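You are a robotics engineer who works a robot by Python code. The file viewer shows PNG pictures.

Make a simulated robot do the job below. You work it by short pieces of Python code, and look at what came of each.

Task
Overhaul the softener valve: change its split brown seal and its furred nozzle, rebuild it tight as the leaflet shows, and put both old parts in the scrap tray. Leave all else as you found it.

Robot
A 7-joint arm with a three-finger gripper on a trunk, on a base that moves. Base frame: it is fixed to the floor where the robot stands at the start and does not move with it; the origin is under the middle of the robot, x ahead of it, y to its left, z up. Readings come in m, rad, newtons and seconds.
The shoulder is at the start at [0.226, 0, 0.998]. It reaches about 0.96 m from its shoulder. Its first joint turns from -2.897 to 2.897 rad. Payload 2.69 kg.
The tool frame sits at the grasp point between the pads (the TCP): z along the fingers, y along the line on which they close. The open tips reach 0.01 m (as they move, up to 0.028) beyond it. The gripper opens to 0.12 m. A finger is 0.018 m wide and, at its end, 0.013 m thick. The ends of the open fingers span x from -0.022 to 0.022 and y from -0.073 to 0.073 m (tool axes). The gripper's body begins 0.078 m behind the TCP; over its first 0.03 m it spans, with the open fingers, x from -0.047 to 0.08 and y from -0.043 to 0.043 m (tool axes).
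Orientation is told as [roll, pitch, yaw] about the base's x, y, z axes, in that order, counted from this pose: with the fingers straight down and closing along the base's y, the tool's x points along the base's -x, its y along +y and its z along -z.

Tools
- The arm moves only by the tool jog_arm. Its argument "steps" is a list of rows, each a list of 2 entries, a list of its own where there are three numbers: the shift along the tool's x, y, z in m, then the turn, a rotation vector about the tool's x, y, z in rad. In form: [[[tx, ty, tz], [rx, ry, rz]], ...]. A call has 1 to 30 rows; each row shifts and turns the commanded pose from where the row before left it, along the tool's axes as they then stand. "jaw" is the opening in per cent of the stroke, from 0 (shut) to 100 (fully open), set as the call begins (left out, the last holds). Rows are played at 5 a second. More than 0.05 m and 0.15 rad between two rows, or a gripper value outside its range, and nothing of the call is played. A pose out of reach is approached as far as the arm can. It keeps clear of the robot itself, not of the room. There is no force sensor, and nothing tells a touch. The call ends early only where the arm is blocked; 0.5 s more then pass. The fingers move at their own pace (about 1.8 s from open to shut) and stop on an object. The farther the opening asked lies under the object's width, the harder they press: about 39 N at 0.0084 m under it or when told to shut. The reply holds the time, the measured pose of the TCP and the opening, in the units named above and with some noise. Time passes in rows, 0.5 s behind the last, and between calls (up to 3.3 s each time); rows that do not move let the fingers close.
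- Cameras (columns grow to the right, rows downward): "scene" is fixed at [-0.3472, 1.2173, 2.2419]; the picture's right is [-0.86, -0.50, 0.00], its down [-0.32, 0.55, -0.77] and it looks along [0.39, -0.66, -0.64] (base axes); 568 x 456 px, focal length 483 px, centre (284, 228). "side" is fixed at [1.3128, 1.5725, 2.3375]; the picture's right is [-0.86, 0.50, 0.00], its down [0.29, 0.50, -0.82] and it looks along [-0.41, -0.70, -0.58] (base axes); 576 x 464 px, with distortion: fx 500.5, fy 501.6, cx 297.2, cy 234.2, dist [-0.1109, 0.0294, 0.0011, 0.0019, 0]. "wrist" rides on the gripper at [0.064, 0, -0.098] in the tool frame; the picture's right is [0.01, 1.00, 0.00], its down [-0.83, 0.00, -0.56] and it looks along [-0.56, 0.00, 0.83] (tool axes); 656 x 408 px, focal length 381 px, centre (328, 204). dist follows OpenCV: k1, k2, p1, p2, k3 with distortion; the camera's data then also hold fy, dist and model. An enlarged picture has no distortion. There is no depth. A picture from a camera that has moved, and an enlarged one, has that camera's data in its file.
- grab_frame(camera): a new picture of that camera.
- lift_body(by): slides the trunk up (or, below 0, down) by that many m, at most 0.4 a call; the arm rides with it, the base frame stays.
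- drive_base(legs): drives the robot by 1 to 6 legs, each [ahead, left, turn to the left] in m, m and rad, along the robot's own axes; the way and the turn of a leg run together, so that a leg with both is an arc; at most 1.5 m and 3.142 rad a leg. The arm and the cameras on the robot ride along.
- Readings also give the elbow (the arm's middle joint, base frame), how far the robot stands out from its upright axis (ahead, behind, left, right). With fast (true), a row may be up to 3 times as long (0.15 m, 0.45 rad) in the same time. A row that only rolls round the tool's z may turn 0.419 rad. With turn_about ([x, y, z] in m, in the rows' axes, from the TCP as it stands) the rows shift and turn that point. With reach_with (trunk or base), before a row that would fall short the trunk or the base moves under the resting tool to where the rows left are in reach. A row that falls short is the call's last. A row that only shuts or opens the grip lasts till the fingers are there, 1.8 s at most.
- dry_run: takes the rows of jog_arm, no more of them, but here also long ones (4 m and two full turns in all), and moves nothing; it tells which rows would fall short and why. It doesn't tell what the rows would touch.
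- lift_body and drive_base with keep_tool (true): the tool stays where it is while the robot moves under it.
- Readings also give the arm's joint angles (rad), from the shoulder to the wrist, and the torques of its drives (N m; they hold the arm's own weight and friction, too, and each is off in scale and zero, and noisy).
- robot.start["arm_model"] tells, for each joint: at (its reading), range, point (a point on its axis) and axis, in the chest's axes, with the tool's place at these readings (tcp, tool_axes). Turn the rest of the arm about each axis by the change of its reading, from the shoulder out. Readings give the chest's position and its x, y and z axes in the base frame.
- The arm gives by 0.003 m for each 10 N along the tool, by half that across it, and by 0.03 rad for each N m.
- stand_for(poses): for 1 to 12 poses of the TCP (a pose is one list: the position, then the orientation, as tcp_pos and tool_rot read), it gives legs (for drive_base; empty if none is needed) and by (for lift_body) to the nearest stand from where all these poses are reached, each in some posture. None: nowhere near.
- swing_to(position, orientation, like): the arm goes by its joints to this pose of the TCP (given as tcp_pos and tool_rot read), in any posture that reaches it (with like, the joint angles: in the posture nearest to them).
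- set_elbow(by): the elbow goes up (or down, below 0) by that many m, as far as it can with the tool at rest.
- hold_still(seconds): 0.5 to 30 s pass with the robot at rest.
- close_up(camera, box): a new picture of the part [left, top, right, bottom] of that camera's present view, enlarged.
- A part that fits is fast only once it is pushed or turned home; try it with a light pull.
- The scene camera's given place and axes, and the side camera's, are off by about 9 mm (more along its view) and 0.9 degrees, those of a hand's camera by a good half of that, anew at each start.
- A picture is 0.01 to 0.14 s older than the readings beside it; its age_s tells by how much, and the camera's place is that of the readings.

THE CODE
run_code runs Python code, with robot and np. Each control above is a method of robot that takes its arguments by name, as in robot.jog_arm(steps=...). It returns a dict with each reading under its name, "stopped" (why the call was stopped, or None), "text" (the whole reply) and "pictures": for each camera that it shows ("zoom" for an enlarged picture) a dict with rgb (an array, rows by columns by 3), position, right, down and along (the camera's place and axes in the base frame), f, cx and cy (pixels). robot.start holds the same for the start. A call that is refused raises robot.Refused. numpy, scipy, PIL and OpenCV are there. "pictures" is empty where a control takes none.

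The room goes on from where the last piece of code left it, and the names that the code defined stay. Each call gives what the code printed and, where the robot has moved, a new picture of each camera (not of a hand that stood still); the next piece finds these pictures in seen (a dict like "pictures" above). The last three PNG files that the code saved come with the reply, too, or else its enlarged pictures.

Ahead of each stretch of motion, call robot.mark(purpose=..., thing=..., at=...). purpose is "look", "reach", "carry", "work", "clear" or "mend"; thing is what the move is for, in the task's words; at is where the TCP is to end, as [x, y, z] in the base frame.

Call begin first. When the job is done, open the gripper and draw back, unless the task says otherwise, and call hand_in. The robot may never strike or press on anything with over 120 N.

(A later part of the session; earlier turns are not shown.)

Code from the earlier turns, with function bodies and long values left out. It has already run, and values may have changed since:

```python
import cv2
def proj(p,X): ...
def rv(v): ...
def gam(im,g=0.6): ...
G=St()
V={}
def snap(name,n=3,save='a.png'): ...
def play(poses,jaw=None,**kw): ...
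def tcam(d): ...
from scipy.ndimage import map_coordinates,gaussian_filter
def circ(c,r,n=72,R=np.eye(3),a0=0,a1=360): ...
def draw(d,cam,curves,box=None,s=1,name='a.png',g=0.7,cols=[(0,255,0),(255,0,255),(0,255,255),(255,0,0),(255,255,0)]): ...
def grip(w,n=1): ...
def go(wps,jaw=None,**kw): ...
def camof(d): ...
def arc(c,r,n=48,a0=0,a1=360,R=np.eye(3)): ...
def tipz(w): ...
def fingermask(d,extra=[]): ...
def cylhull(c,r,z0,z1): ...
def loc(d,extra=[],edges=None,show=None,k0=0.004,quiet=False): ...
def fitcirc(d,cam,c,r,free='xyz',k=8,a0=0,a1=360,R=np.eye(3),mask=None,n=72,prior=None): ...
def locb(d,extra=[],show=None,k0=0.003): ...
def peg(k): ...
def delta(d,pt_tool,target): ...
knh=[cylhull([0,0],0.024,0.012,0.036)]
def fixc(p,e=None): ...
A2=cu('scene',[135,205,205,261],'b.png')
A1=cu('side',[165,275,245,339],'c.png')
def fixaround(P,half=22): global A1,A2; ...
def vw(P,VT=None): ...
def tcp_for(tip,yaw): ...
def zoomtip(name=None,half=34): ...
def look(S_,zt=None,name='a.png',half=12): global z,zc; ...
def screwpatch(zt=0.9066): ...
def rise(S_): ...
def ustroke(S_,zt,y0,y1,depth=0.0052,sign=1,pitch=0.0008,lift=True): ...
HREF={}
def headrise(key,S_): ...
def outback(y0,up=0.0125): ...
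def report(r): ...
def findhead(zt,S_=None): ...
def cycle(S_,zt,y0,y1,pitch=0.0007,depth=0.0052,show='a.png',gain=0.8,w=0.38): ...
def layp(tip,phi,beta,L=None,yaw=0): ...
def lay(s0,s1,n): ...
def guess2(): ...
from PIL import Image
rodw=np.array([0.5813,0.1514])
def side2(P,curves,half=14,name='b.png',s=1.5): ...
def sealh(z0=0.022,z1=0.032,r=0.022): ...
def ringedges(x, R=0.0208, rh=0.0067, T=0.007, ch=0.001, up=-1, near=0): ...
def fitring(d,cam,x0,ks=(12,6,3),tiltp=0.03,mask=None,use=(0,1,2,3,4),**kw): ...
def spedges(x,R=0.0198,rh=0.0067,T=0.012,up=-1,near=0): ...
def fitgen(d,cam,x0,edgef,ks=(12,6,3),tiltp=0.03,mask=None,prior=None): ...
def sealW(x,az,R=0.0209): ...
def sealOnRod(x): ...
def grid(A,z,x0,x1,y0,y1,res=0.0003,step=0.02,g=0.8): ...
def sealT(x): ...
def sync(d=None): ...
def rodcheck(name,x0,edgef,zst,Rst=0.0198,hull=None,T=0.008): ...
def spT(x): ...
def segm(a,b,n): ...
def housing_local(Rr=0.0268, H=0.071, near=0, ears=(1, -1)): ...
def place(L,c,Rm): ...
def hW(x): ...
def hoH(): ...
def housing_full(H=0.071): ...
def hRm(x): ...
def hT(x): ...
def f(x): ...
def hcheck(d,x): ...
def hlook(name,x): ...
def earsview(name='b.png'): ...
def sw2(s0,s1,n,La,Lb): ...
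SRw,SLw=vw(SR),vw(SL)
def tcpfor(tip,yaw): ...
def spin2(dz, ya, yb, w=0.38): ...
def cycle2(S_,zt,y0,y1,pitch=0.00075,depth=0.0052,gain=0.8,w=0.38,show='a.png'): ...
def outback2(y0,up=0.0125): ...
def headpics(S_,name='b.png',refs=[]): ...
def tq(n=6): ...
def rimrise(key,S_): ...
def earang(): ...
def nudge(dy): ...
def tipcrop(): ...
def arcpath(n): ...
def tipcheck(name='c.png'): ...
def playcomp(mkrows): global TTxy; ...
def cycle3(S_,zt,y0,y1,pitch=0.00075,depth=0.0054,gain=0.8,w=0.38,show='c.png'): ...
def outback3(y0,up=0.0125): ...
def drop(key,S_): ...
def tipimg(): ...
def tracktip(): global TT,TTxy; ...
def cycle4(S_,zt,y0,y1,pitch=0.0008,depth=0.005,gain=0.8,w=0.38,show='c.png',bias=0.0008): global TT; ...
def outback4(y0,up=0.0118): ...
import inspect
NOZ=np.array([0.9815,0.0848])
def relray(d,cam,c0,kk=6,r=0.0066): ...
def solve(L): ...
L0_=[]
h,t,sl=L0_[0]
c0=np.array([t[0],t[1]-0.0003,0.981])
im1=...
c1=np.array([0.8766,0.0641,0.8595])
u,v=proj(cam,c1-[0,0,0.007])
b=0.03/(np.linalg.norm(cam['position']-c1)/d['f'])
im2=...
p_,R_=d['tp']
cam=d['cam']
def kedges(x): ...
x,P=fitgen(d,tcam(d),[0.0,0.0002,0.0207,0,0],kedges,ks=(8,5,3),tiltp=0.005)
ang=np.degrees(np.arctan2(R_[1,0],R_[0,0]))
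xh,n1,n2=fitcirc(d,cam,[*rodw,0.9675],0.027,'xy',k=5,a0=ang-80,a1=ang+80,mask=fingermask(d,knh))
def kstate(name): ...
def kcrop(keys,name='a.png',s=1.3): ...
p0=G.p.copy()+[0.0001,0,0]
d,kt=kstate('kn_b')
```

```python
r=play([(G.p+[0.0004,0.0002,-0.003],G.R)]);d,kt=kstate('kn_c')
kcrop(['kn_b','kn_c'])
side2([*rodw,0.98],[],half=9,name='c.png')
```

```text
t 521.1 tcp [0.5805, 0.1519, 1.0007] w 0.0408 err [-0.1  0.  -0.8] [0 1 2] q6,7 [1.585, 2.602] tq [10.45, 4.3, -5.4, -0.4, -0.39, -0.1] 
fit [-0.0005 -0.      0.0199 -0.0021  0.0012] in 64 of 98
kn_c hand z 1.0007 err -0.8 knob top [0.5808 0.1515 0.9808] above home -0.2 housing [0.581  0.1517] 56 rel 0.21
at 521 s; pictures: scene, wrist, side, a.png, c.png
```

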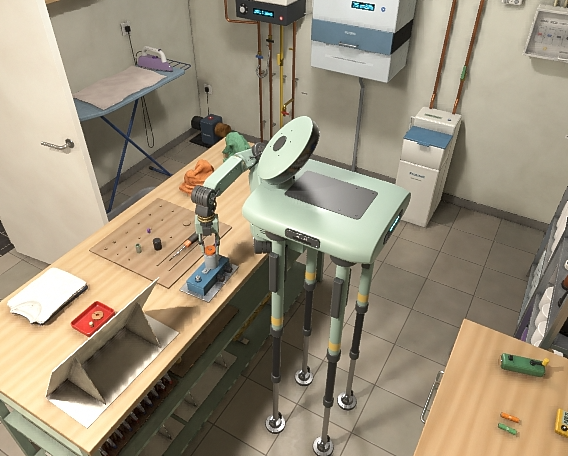

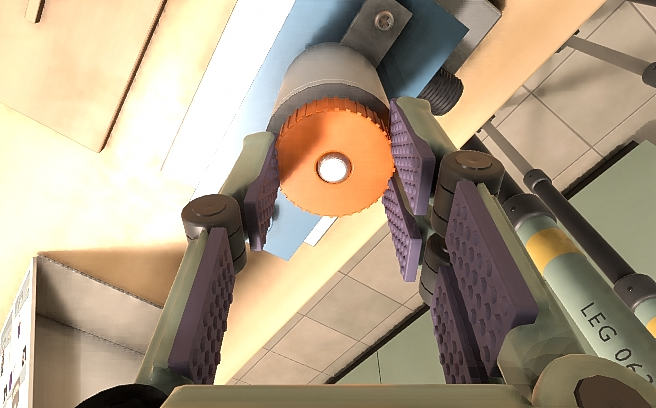

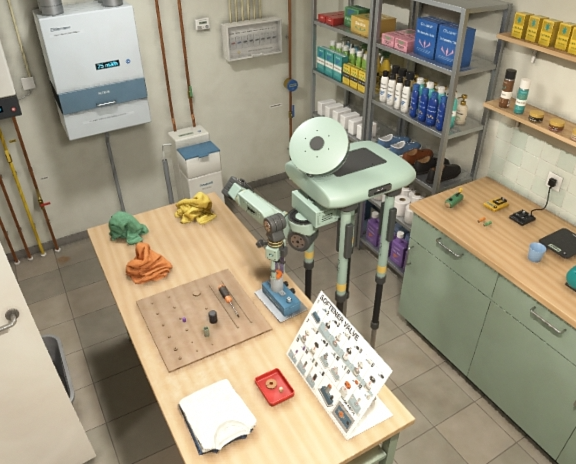

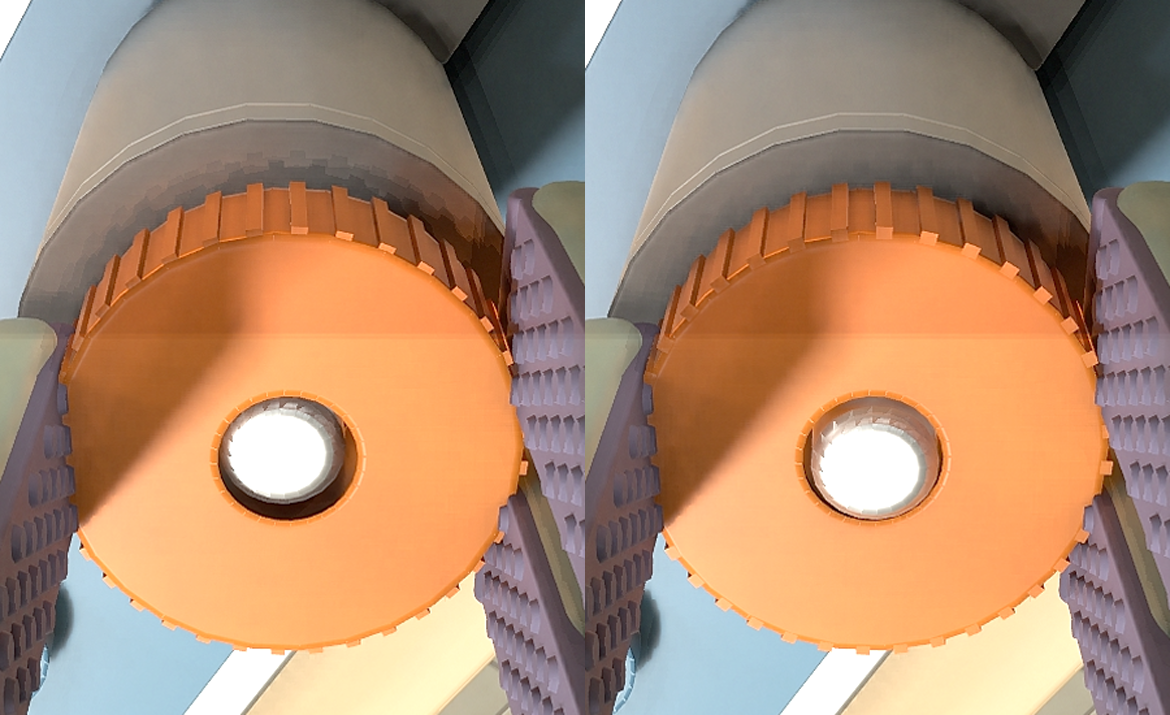

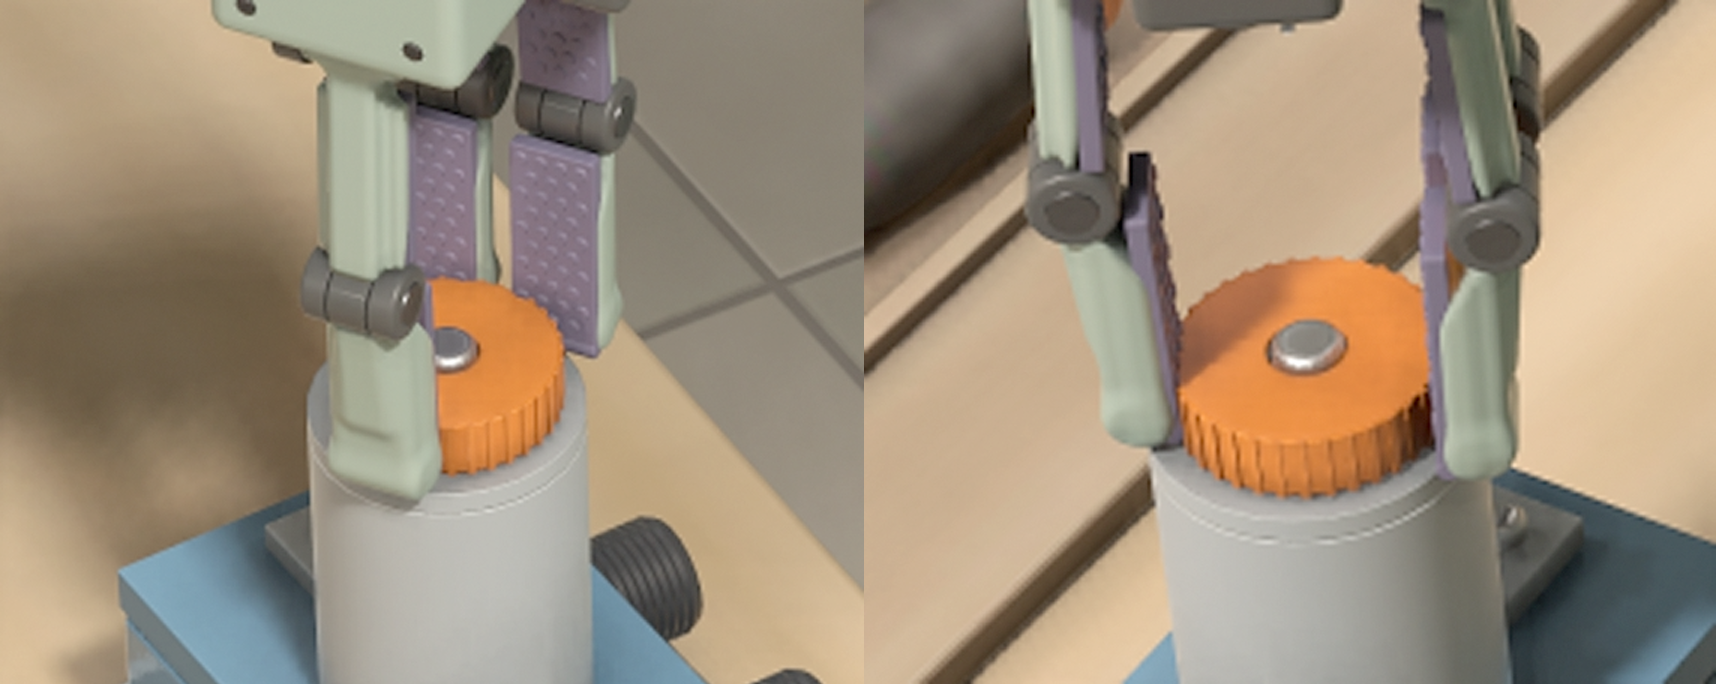

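```python
robot.mark(purpose='clear',thing='orange knob',at=[*rodw,1.001])
r=grip(0.052);d,kt=kstate('kn_d')
kcrop(['kn_c','kn_d','knob_free'])
side2([*rodw,0.98],[],half=9,name='c.png')
```

```text
t 521.6 tcp [0.5804, 0.1519, 1.0003] w 0.0515 err [-0.2  0.  -1.2] [ 0 -1  2] q6,7 [1.583, 2.602] tq [9.5, 4.63, -5.01, -0.03, -0.08, -0.05] 
fit [-0.0003  0.0001  0.0184 -0.0044  0.0014] in 75 of 96
kn_d hand z 1.0004 err -1.1 knob top [0.5807 0.1513 0.9819] above home 0.9 housing [0.5809 0.1517] 68 rel -0.29
at 522 s; pictures: scene, wrist, side, a.png, c.png
```

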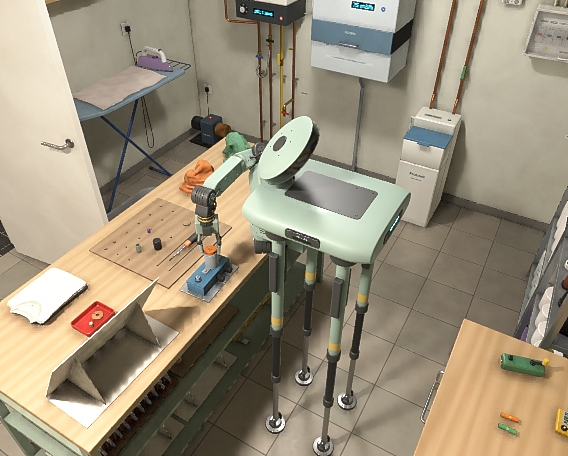

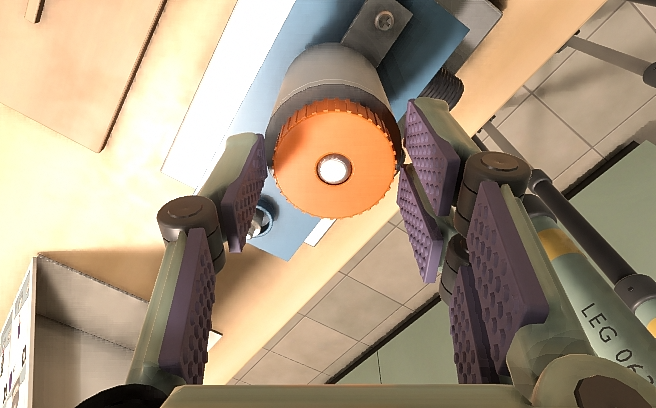

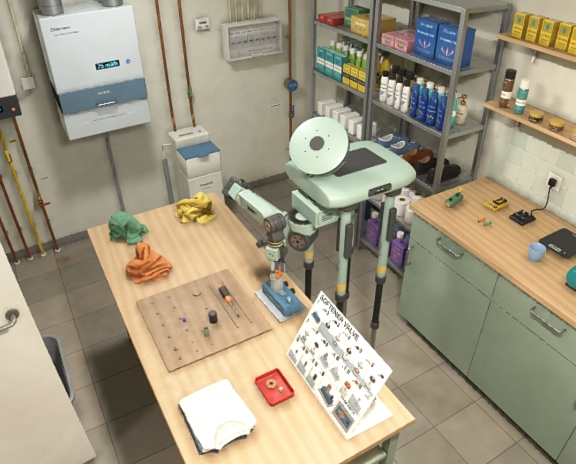

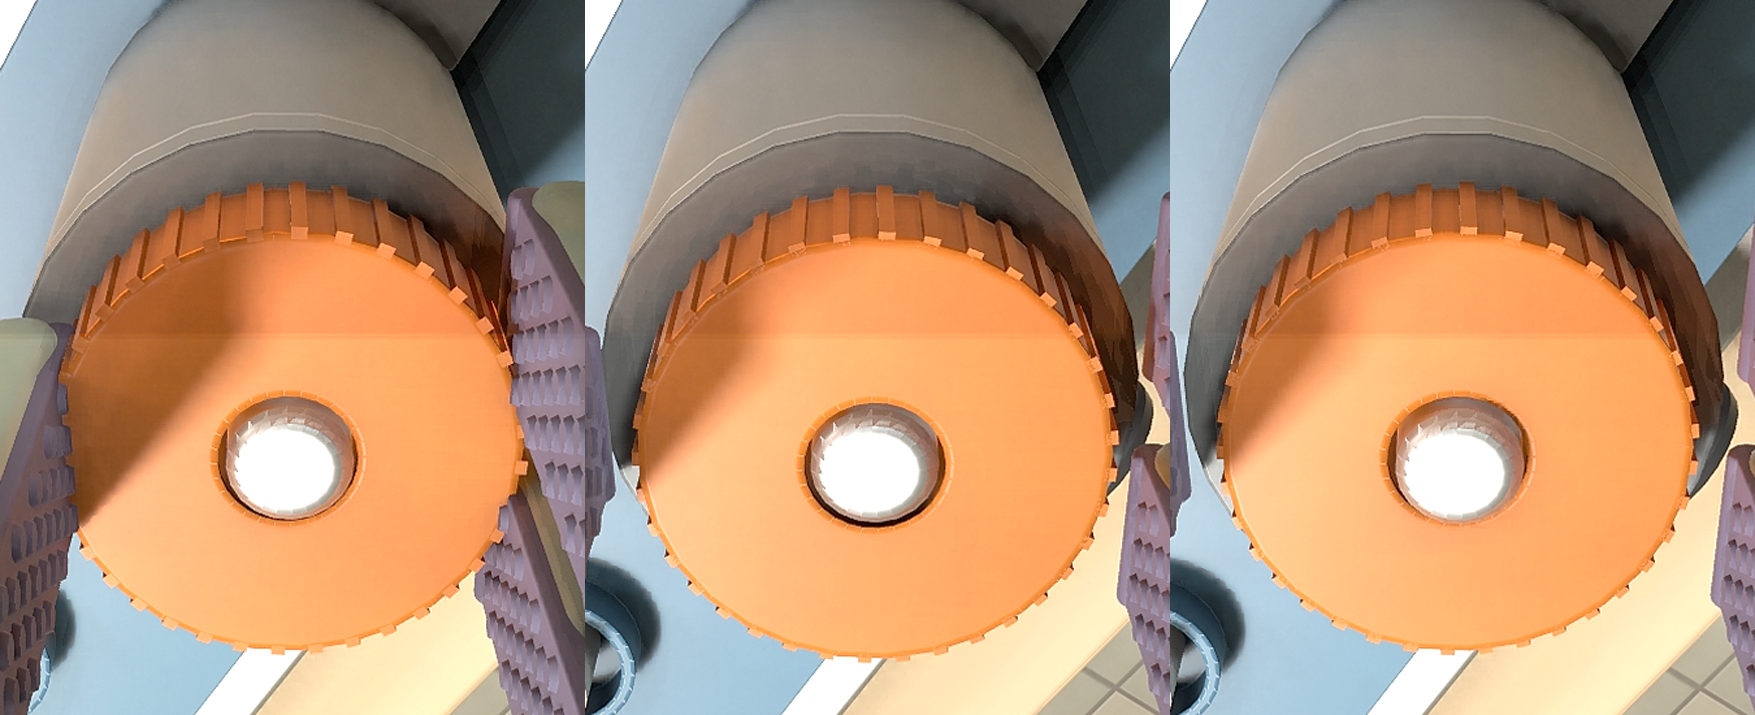

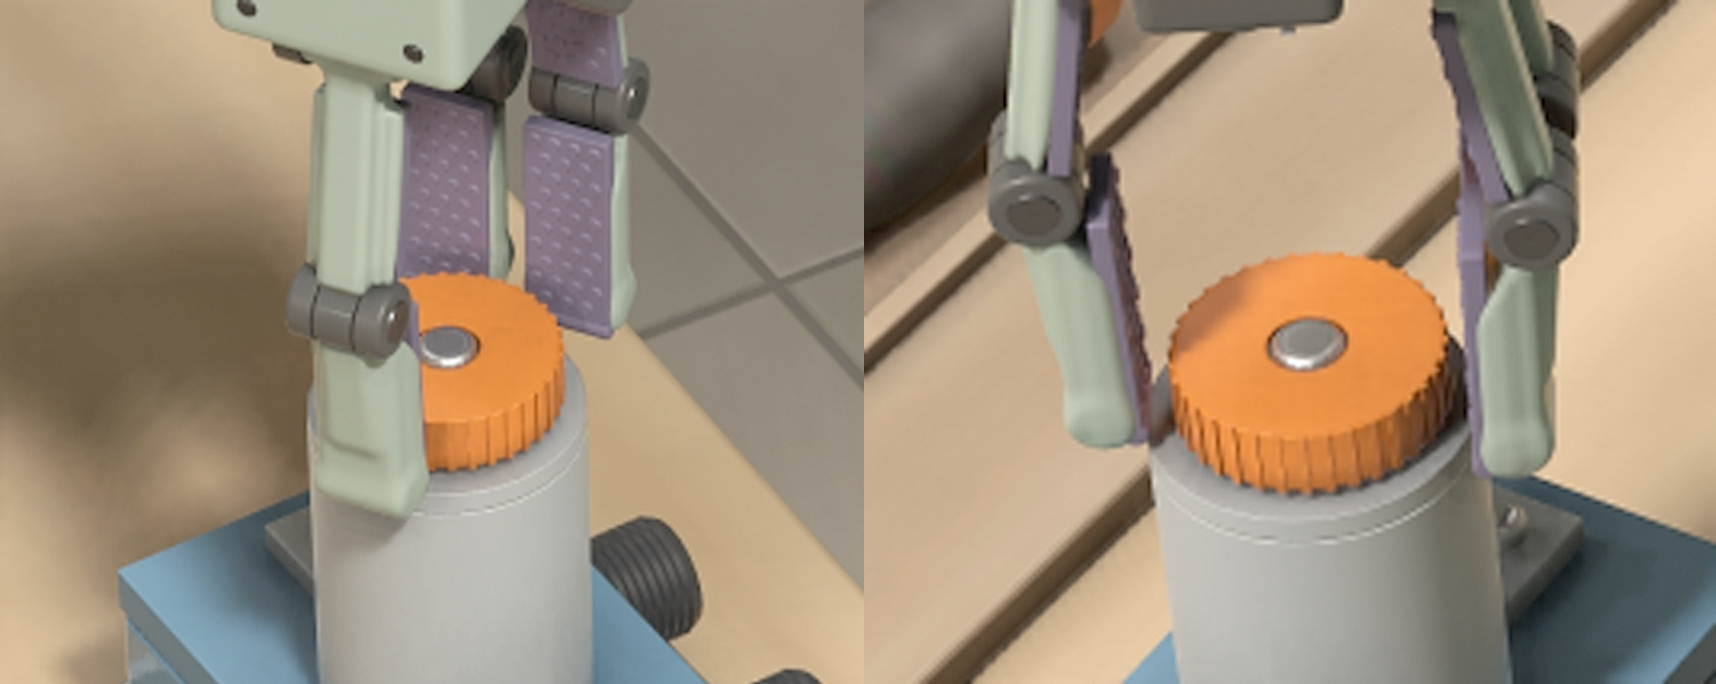

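```python
ims=[]
for k in ['k2','kn_d','knob_free','kn_c']:
    d=V[k];cam=d['cam'];p_,R_=d['tp']
    ang=np.degrees(np.arctan2(R_[1,0],R_[0,0]))
    c0=np.array([*([0.5808,0.1515] if k!='k2' else [0.5794,0.1507]),0.981])
    h,n1,_=fitcirc(d,cam,c0,0.0066,'xyr',k=6)
    o,n3,_=fitcirc(d,cam,h[:3],0.0214,'xyr',k=4,a0=ang+90,a1=ang+270)
    t,n2,_=fitcirc(d,cam,[h[0],h[1],0.9675],0.027,'xy',k=5,a0=ang-70,a1=ang+70)
    print(k,'hole',h,n1,'outer',o,n3,'housing',t,n2,'rel',round(float((h[:2]-t[:2])@R_[:2,0])*1000,2))
    u,v=proj(cam,h[:3]);b=0.009/(np.linalg.norm(cam['position']-h[:3])/d['f'])
    A_=np.array([[450/(2*b),0,-(u-b-.5)*450/(2*b)],[0,450/(2*b),-(v-b-.5)*450/(2*b)]])
    im=cv2.warpAffine(d['rgb'],A_,(450,450),flags=cv2.INTER_CUBIC);im[::25,::5]=(0,255,0);ims.append(im)
Image.fromarray(np.hstack(ims)).save('a.png')
```

```text
k2 hole [0.5794 0.1507 0.981  0.0066] 72 outer [0.5796 0.1505 0.981  0.0222] 49 housing [0.5793 0.1507 0.9675 0.027 ] 71 rel 0.06
kn_d hole [0.5804 0.1517 0.981  0.0066] 72 outer [0.5805 0.1517 0.981  0.0215] 50 housing [0.5809 0.1517 0.9675 0.027 ] 70 rel -0.29
knob_free hole [0.5811 0.1509 0.981  0.0066] 41 outer [0.5808 0.1512 0.981  0.0215] 50 housing [0.5816 0.1508 0.9675 0.027 ] 26 rel -0.34
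kn_c hole [0.581  0.1513 0.981  0.0065] 64 outer [0.5807 0.152  0.981  0.0213] 32 housing [0.581  0.1517 0.9675 0.027 ] 62 rel 0.31
at 522 s; pictures: a.png
```

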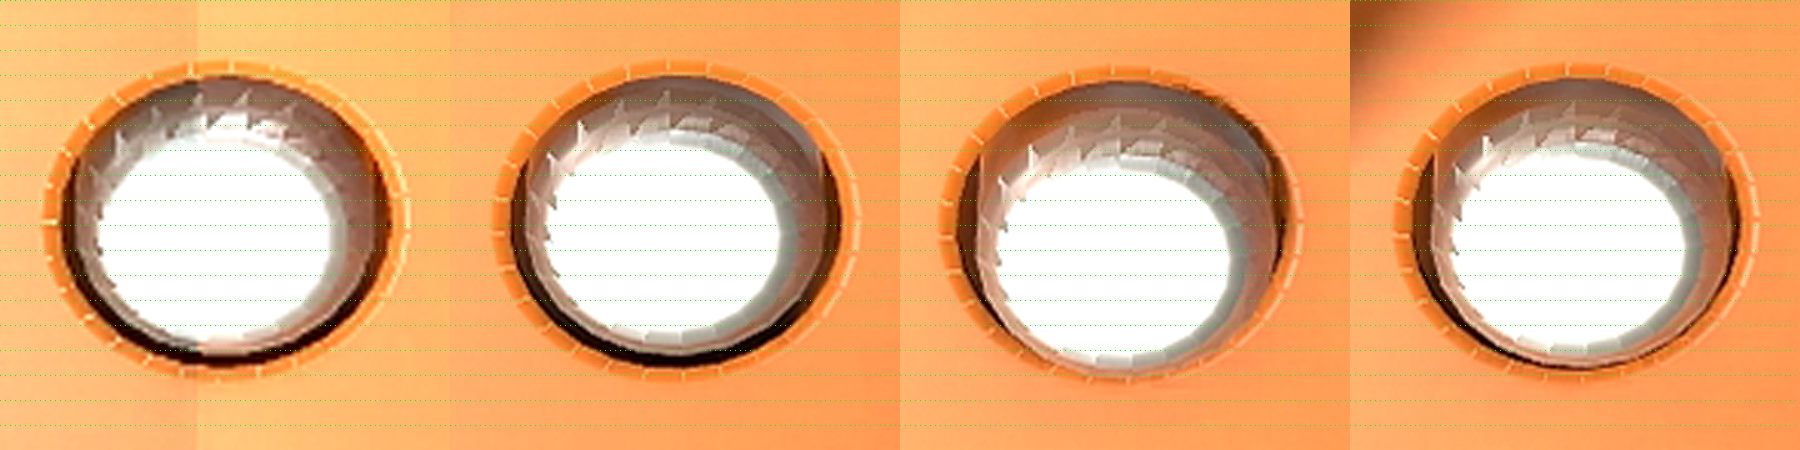

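```python
for k in HREF: print(k,[ (A['rgb'].shape,round(A['f']),round(A['cx'],1),round(A['cy'],1)) for A in HREF[k]])
fixaround(np.array(SLw)+[0,0,0.004],10);print([(A['rgb'].shape,round(A['f']),round(A['cx'],1),round(A['cy'],1)) for A in(A1,A2)])
HREF['now']=(A1,A2)
rows=[]
for i in(0,1):
    rows.append(np.hstack([cv2.resize(gam(HREF[k][i]['rgb'],0.9),(600,480),interpolation=cv2.INTER_CUBIC) for k in('L0','L2','now')]))
Image.fromarray(np.vstack(rows)).save('a.png')
```

```text
L0 [((461, 576, 3), 7239, 501.0, -590.8), ((456, 568, 3), 7727, 1540.0, -428.0)]
L [((461, 576, 3), 7239, 501.0, -590.8), ((456, 568, 3), 7727, 1540.0, -428.0)]
R [((461, 576, 3), 7239, 660.4, -431.5), ((456, 568, 3), 7727, 1348.0, -204.0)]
R2 [((461, 576, 3), 7239, 675.1, -431.5), ((456, 568, 3), 7727, 1348.0, -204.0)]
L2 [((461, 576, 3), 7239, 501.0, -590.8), ((456, 568, 3), 7727, 1540.0, -428.0)]
[((461, 576, 3), 7239, 501.0, -590.8), ((456, 568, 3), 7727, 1540.0, -428.0)]
at 522 s; pictures: a.png
```

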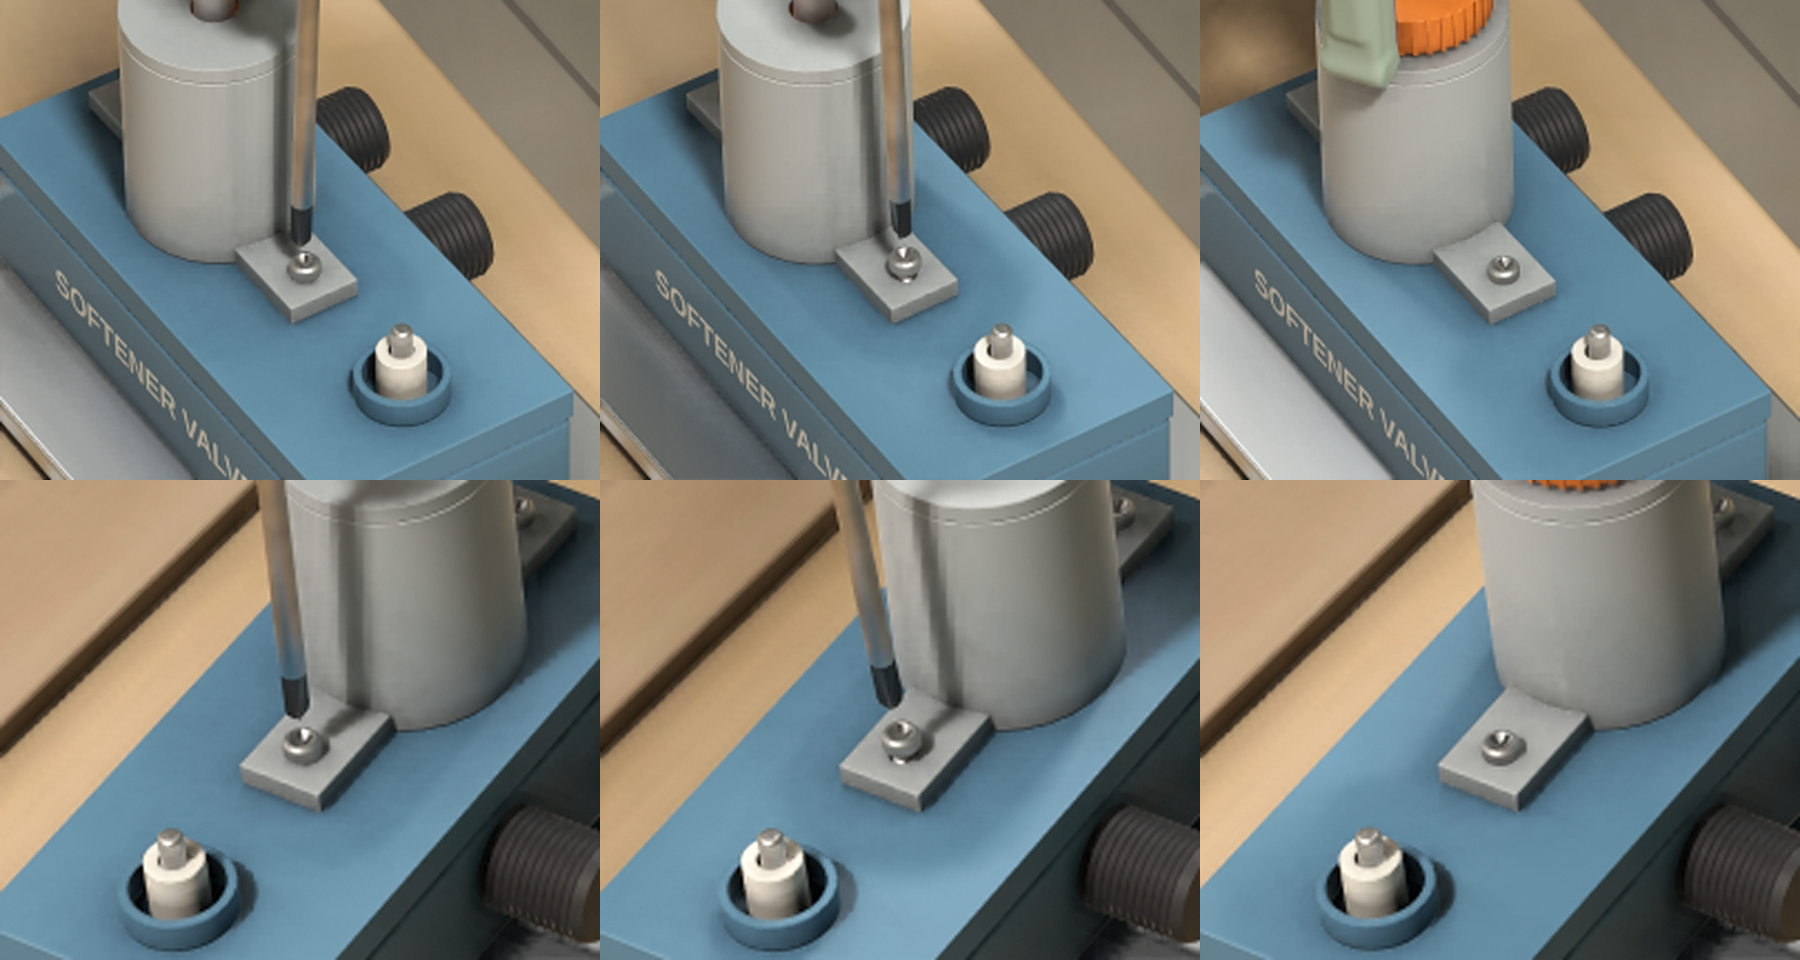

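```python
def gradm(A):
    g=gaussian_filter(A['rgb'].astype(np.float32).mean(-1),0.8);g=np.log(g+10);return np.hypot(*np.gradient(g)).astype(np.float32)
def shift(A,B,box,m=6):
    l,t,r_,b=[int(x) for x in box];a=cv2.resize(gradm(A)[t:b,l:r_],None,fx=8,fy=8,interpolation=cv2.INTER_CUBIC);I=cv2.resize(gradm(B)[t-m:b+m,l-m:r_+m],None,fx=8,fy=8,interpolation=cv2.INTER_CUBIC)
    mm=cv2.matchTemplate(I,a,cv2.TM_CCOEFF_NORMED);j=np.unravel_index(np.argmax(mm),mm.shape);return (j[1]/8-m,j[0]/8-m,round(float(mm.max()),2))
sx=576/600;sy=568/600
B0={'collar':(345,375,460,432),'text':(50,265,200,420),'ear':(245,285,365,328),'head':(285,253,325,288),'hbottom':(120,200,232,270),'ring':(190,62,285,95)}
B1={'collar':(112,400,245,470),'ear':(235,280,340,335),'head':(280,246,325,288),'hbottom':(400,150,532,255),'ring':(370,12,500,52),'rear':(530,8,585,100)}
for i,(Bx,s_) in enumerate(((B0,sx),(B1,sy))):
    c=fixc(HREF['L0'][i]);print('px per mm z',np.round(proj(c,np.array(SLw)-[0,0,0.001])-proj(c,np.array(SLw)),2))
    for n,b in Bx.items():
        print(' ',n,[shift(HREF['L0'][i],HREF[k][i],np.array(b)*s_) for k in('L','L2','now')])
```

```text
px per mm z [0.07 2.57]
  collar [(np.float64(0.0), np.float64(0.0), 1.0), (np.float64(-0.375), np.float64(-0.125), 0.89), (np.float64(-2.625), np.float64(0.625), 0.91)]
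  text [(np.float64(0.0), np.float64(0.0), 1.0), (np.float64(0.0), np.float64(0.0), 0.99), (np.float64(-1.5), np.float64(-0.25), 0.92)]
  ear [(np.float64(0.0), np.float64(0.0), 0.98), (np.float64(0.25), np.float64(0.25), 0.96), (np.float64(-1.875), np.float64(1.0), 0.96)]
  head [(np.float64(-0.75), np.float64(-5.75), 0.61), (np.float64(0.5), np.float64(-5.375), 0.59), (np.float64(-1.625), np.float64(3.5), 0.58)]
  hbottom [(np.float64(0.0), np.float64(0.0), 1.0), (np.float64(-1.125), np.float64(0.625), 0.9), (np.float64(-1.875), np.float64(1.125), 0.86)]
  ring [(np.float64(-0.625), np.float64(0.0), 0.83), (np.float64(-0.875), np.float64(0.125), 0.62), (np.float64(2.625), np.float64(-0.25), 0.19)]
px per mm z [0.41 2.92]
  collar [(np.float64(0.0), np.float64(0.0), 1.0), (np.float64(-0.75), np.float64(0.5), 0.89), (np.float64(-2.625), np.float64(-0.875), 0.93)]
  ear [(np.float64(0.0), np.float64(0.0), 0.87), (np.float64(-0.25), np.float64(0.375), 0.84), (np.float64(-2.25), np.float64(-0.375), 0.95)]
  head [(np.float64(-1.0), np.float64(-6.0), 0.69), (np.float64(0.125), np.float64(-6.0), 0.58), (np.float64(-3.625), np.float64(2.0), 0.65)]
  hbottom [(np.float64(0.0), np.float64(0.0), 1.0), (np.float64(-1.875), np.float64(0.0), 0.91), (np.float64(-3.375), np.float64(-0.375), 0.89)]
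  ring [(np.float64(0.0), np.float64(0.0), 0.88), (np.float64(-2.25), np.float64(0.0), 0.81), (np.float64(-4.125), np.float64(0.375), 0.76)]
  rear [(np.float64(0.0), np.float64(0.0), 0.99), (np.float64(-2.375), np.float64(-0.875), 0.84), (np.float64(-2.125), np.float64(-1.125), 0.89)]
at 522 s; pictures: none, as the robot has not moved
```

```python
robot.mark(purpose='clear',thing='orange knob',at=[*rodw,1.025])
r=go([(G.p+[0,0,0.024],G.yaw,0.014)])
YN=-4.25
robot.mark(purpose='reach',thing='new purple nozzle',at=[*NOZ,0.882])
r=go([([0.64,0.14,1.035],G.yaw),([0.93,0.092,0.96],YN),([NOZ[0]+0.001,NOZ[1],0.925],YN,0.03),([NOZ[0]+0.001,NOZ[1],0.908],YN,0.018)],jaw=0.026,blend=0.015)
d=snap('noz_pre',3,'b.png');cam=camof(d);p_,R_=d['tp']
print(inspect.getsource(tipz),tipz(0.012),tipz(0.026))
```

```text
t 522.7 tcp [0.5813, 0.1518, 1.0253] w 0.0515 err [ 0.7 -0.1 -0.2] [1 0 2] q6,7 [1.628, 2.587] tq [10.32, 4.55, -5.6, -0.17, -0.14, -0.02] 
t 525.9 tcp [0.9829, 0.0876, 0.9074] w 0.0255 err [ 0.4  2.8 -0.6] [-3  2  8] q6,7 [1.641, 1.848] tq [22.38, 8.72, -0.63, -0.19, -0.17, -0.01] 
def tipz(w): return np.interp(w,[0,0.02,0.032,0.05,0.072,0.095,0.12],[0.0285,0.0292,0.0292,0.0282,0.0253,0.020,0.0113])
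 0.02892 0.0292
at 526 s; pictures: scene, wrist, side, b.png
```

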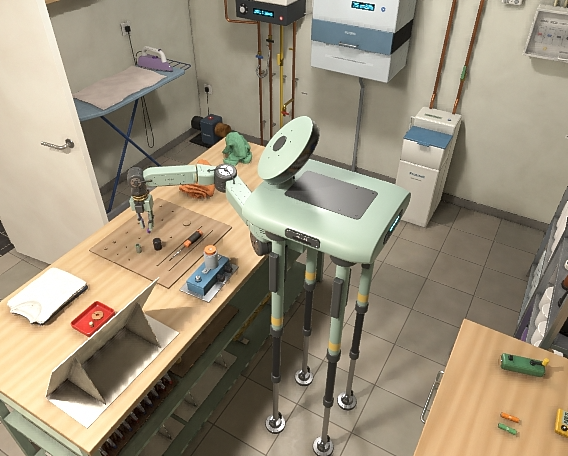

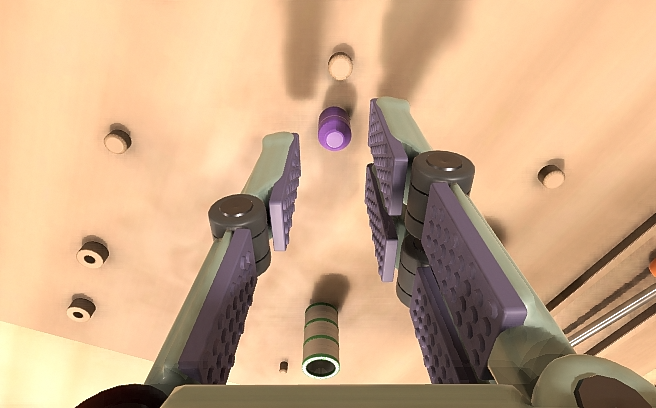

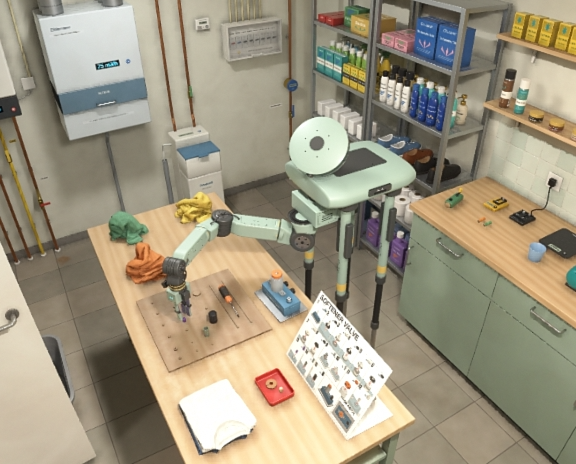

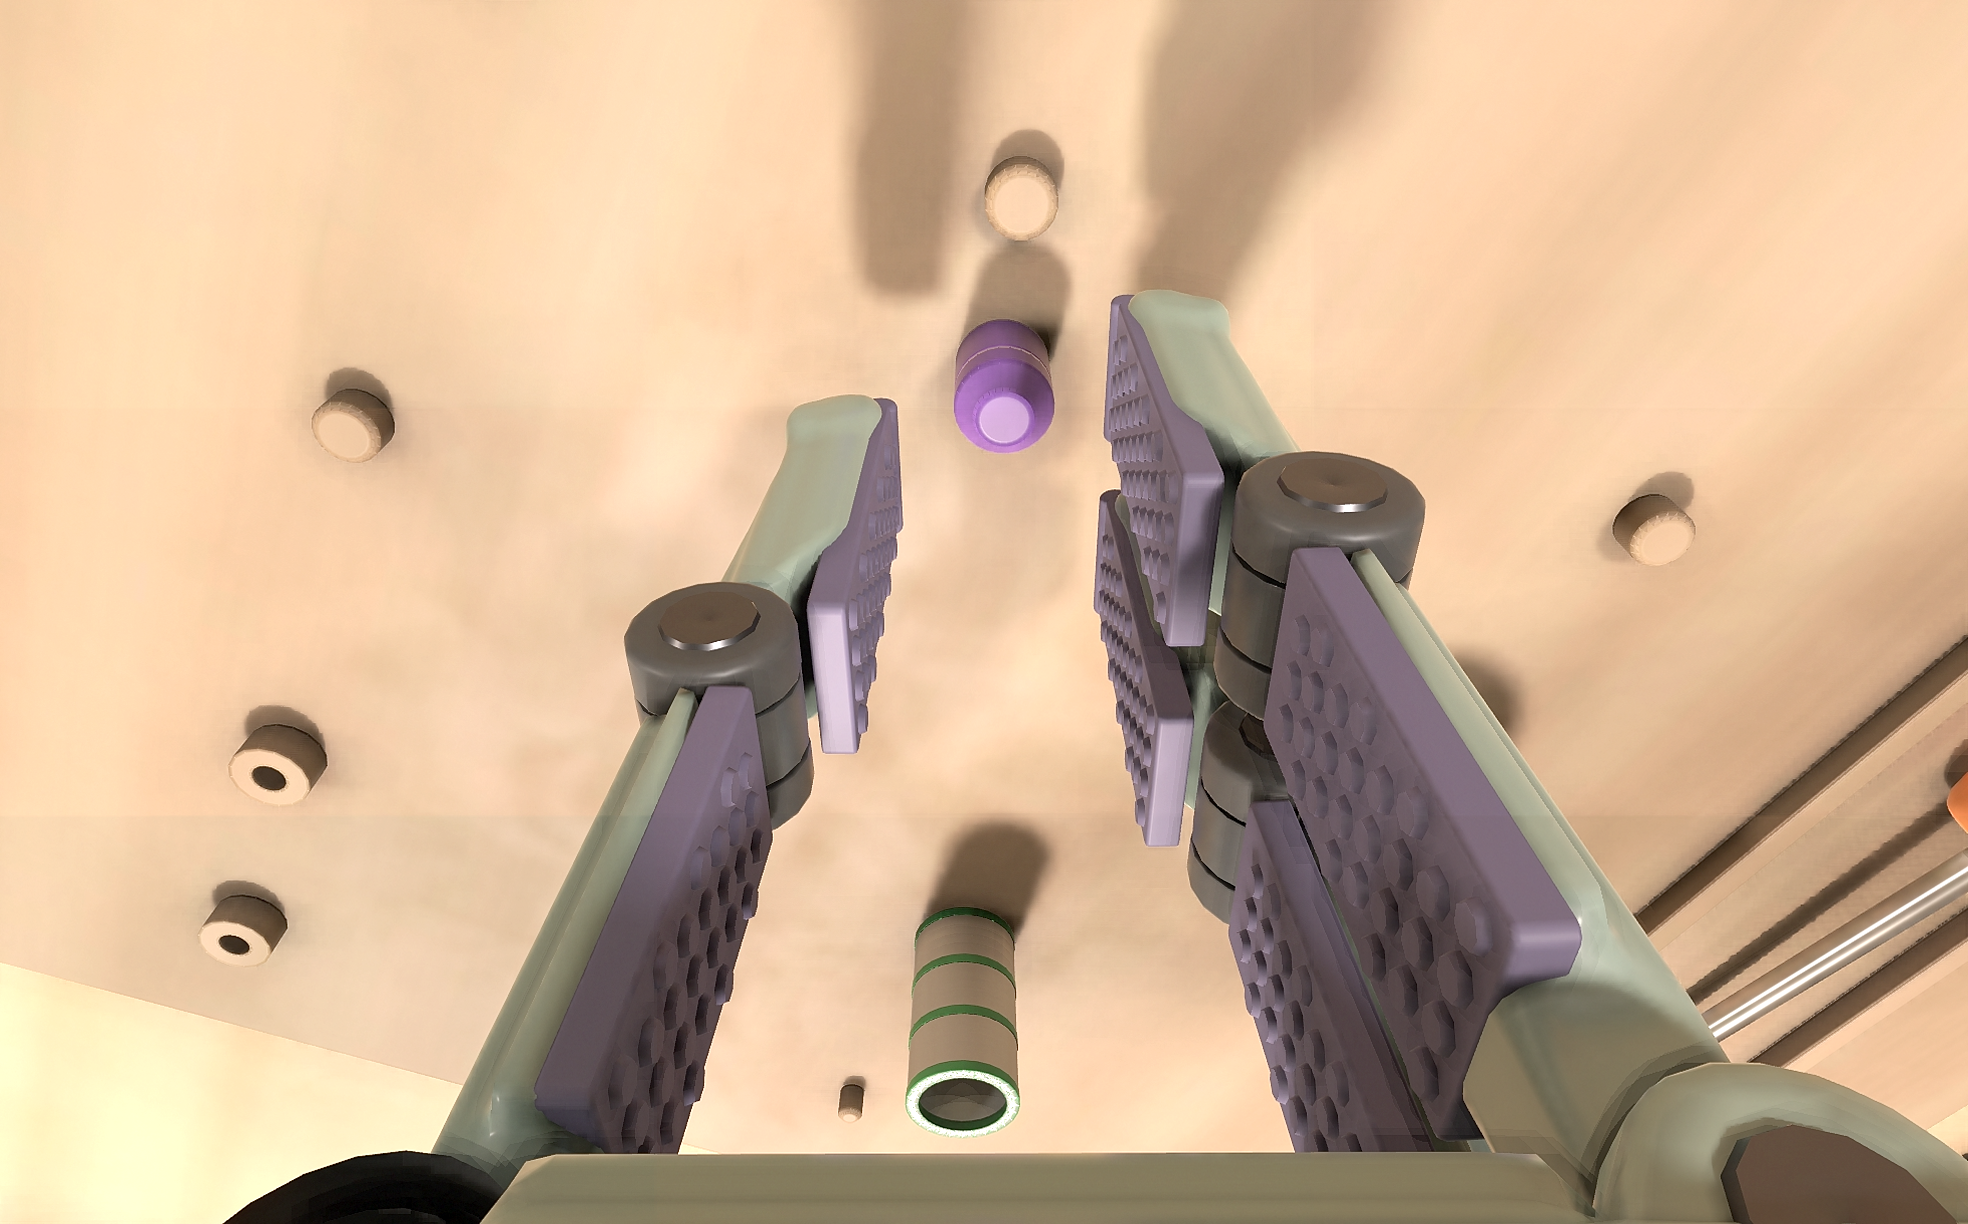

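```python
d=V['noz_pre'];G.bocc0=G.bocc;G.bocc=[cylhull(NOZ,0.009,0.846,0.868),cylhull(peg('scr'),0.012,0.846,0.887)]
locb(d,k0=0.002);p_,R_=d['tp'];cam=d['cam']
ang=np.degrees(np.arctan2(R_[1,0],R_[0,0]))
xb,n1,n2=fitcirc(d,cam,[*NOZ,0.8465],0.007,'xy',k=14,a0=ang-70,a1=ang+70);print('base',xb,n1,n2)
xt,n1,n2=fitcirc(d,cam,[*xb[:2],0.8662],0.0036,'xyr',k=8);print('top',xt,n1,n2)
xs,n1,n2=fitcirc(d,cam,[*xb[:2],0.862],0.007,'xy',k=8,a0=ang+100,a1=ang+260);print('shoulder',xs,n1,n2)
print('in tool',R_.T@(xb[:3]-p_))
xsc,n1,n2=fitcirc(d,cam,[*peg('scr'),0.8465],0.0104,'xy',k=14,a0=ang-70,a1=ang+70);print('screen base',xsc,n1,n2)
draw(d,cam,[circ(xb[:3],0.007,36),circ(xt[:3],xt[3],24),circ(xs[:3],0.007,36)],box=[880,130,1160,500],s=2.5,name='a.png')
```

```text
loc [0.9828 0.0879 0.9061] -read [-0.1  0.3 -1.3] -cmd [ 0.3  3.1 -1.9] tilt [-1.5 -1.7] n 52 in 50
base [0.9829 0.0859 0.8465 0.007 ] 71 72
top [0.9829 0.0861 0.8662 0.0034] 72 72
shoulder [0.9829 0.0859 0.862  0.007 ] 72 72
in tool [0.0017 0.0006 0.0596]
screen base [0.9316 0.2034 0.8465 0.0104] 69 72
at 526 s; pictures: a.png
```

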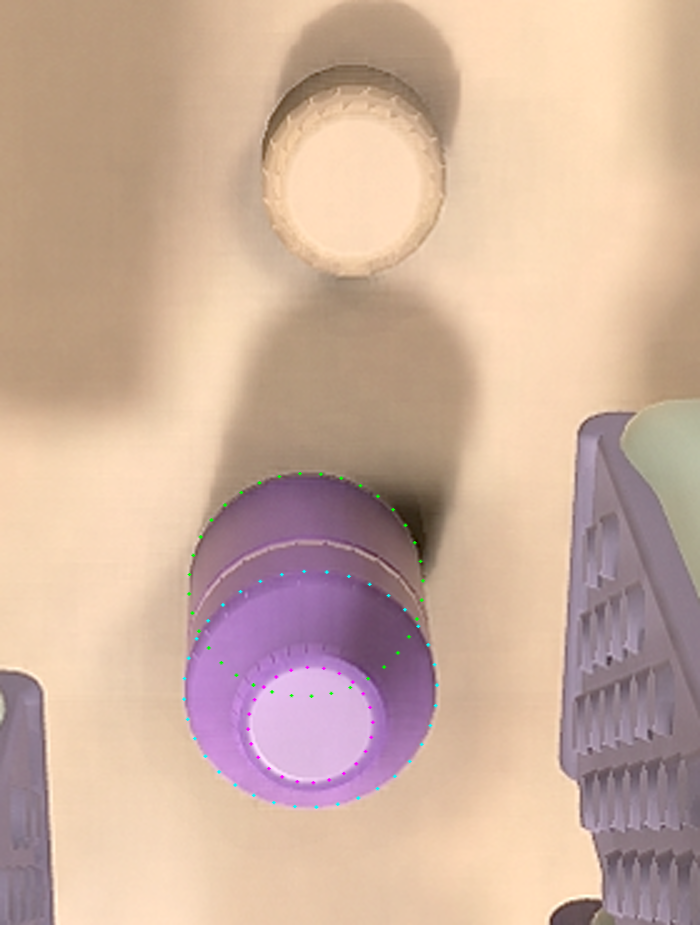

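```python
r=go([([G.p[0]+0.0003,G.p[1]-0.001,0.8817],YN,0.014)])
d=snap('noz_low',3,None);locb(d,k0=0.002);p_,R_=d['tp']
off=R_.T@(xb[:3]-p_);print('in tool',off)
if abs(off[0])<0.0018 and abs(off[1]-0.0005)<0.002:
    r=grip(0.007)
    d=snap('noz_in',3,None)
Image.fromarray(cv2.resize(gam(d['rgb'][200:750,750:1250],0.8),None,fx=1.6,fy=1.6,interpolation=cv2.INTER_CUBIC)).save('a.png')
```

```text
t 527.0 tcp [0.9833, 0.0858, 0.8794] w 0.0255 err [ 0.5  2.  -2.3] [-2  0  8] q6,7 [1.6, 1.855] tq [22.59, 8.6, -1.18, -0.14, -0.08, -0.09] 
loc [0.9829 0.0864 0.8784] -read [-0.4  0.6 -1. ] -cmd [ 0.1  2.6 -3.3] tilt [ 0.  -2.1] n 48 in 47
in tool [0.0004 0.0001 0.0319]
t 528.0 tcp [0.9832, 0.0856, 0.8794] w 0.0126 err [ 0.4  1.8 -2.3] [0 4 5] q6,7 [1.602, 1.854] tq [22.62, 8.89, -1.92, -0.76, -0.24, -0.05]
at 528 s; pictures: scene, wrist, side, a.png
```

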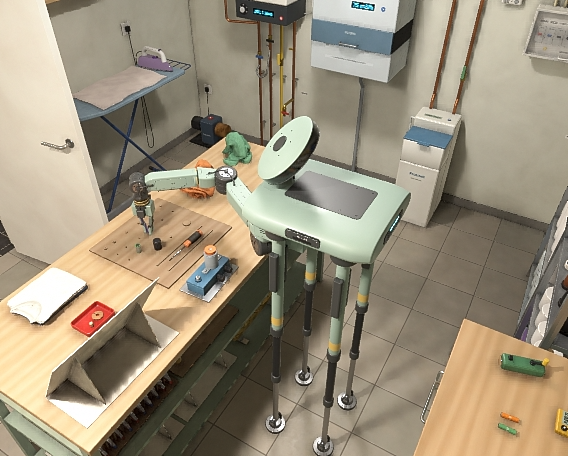

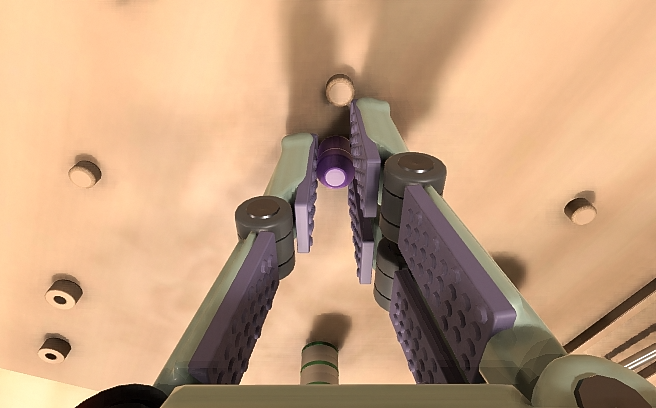

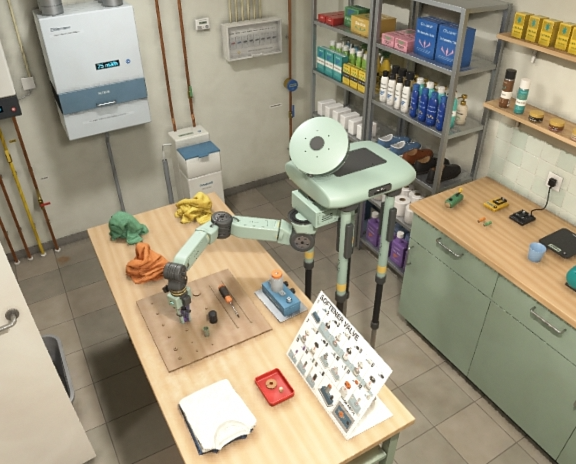

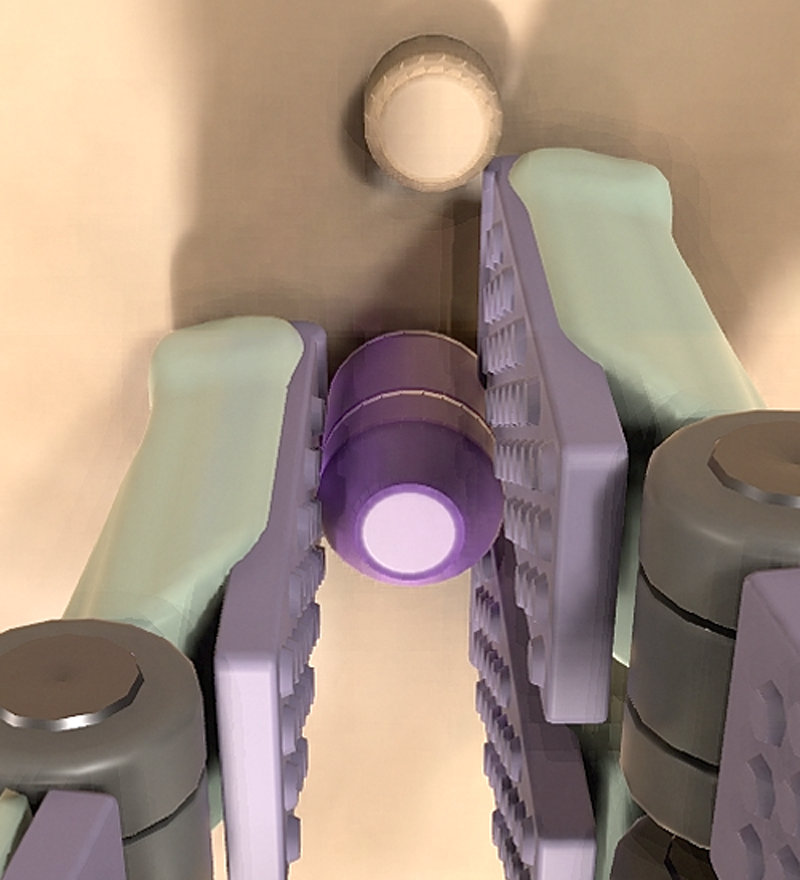

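```python
print([(k,V[k]['read']['gripper_width'],V[k]['read']['tcp_pos']) for k in('n1','n2','n3','n4')])
pin=vw([0.5794,0.2453,0])[:2]+[0.0006,0];print(pin)
robot.mark(purpose='carry',thing='new nozzle: onto the pin',at=[*pin,0.9455])
p0=G.p.copy();YP=-4.05
r=go([(p0+[0,0,0.015],YN,0.012),(p0+[-0.012,0.004,0.06],YN),([0.80,0.17,0.985],YN),([0.62,0.24,0.985],YP),([pin[0]-0.0005,pin[1]-0.001,0.977],YP,0.025),([pin[0]-0.0005,pin[1]-0.001,0.963],YP,0.012)],blend=0.01)
d=snap('noz_pin',3,'b.png')
side2([*pin,0.925],[],half=8,name='c.png')
```

```text
[('n1', 0.0561, [0.7802, -0.11, 0.8795]), ('n2', 0.0412, [0.5808, 0.1521, 1.0187]), ('n3', 0.0412, [0.5815, 0.1508, 1.0149]), ('n4', 0.0412, [0.5806, 0.1521, 1.0034])]
[0.5765 0.2461]
t 531.8 tcp [0.5754, 0.2462, 0.9612] w 0.0126 err [-0.6  1.1 -1.8] [-2  1  6] q6,7 [1.532, 2.854] tq [10.77, 5.87, -3.76, -0.12, -0.11, -0.12]
at 532 s; pictures: scene, wrist, side, b.png, c.png
```

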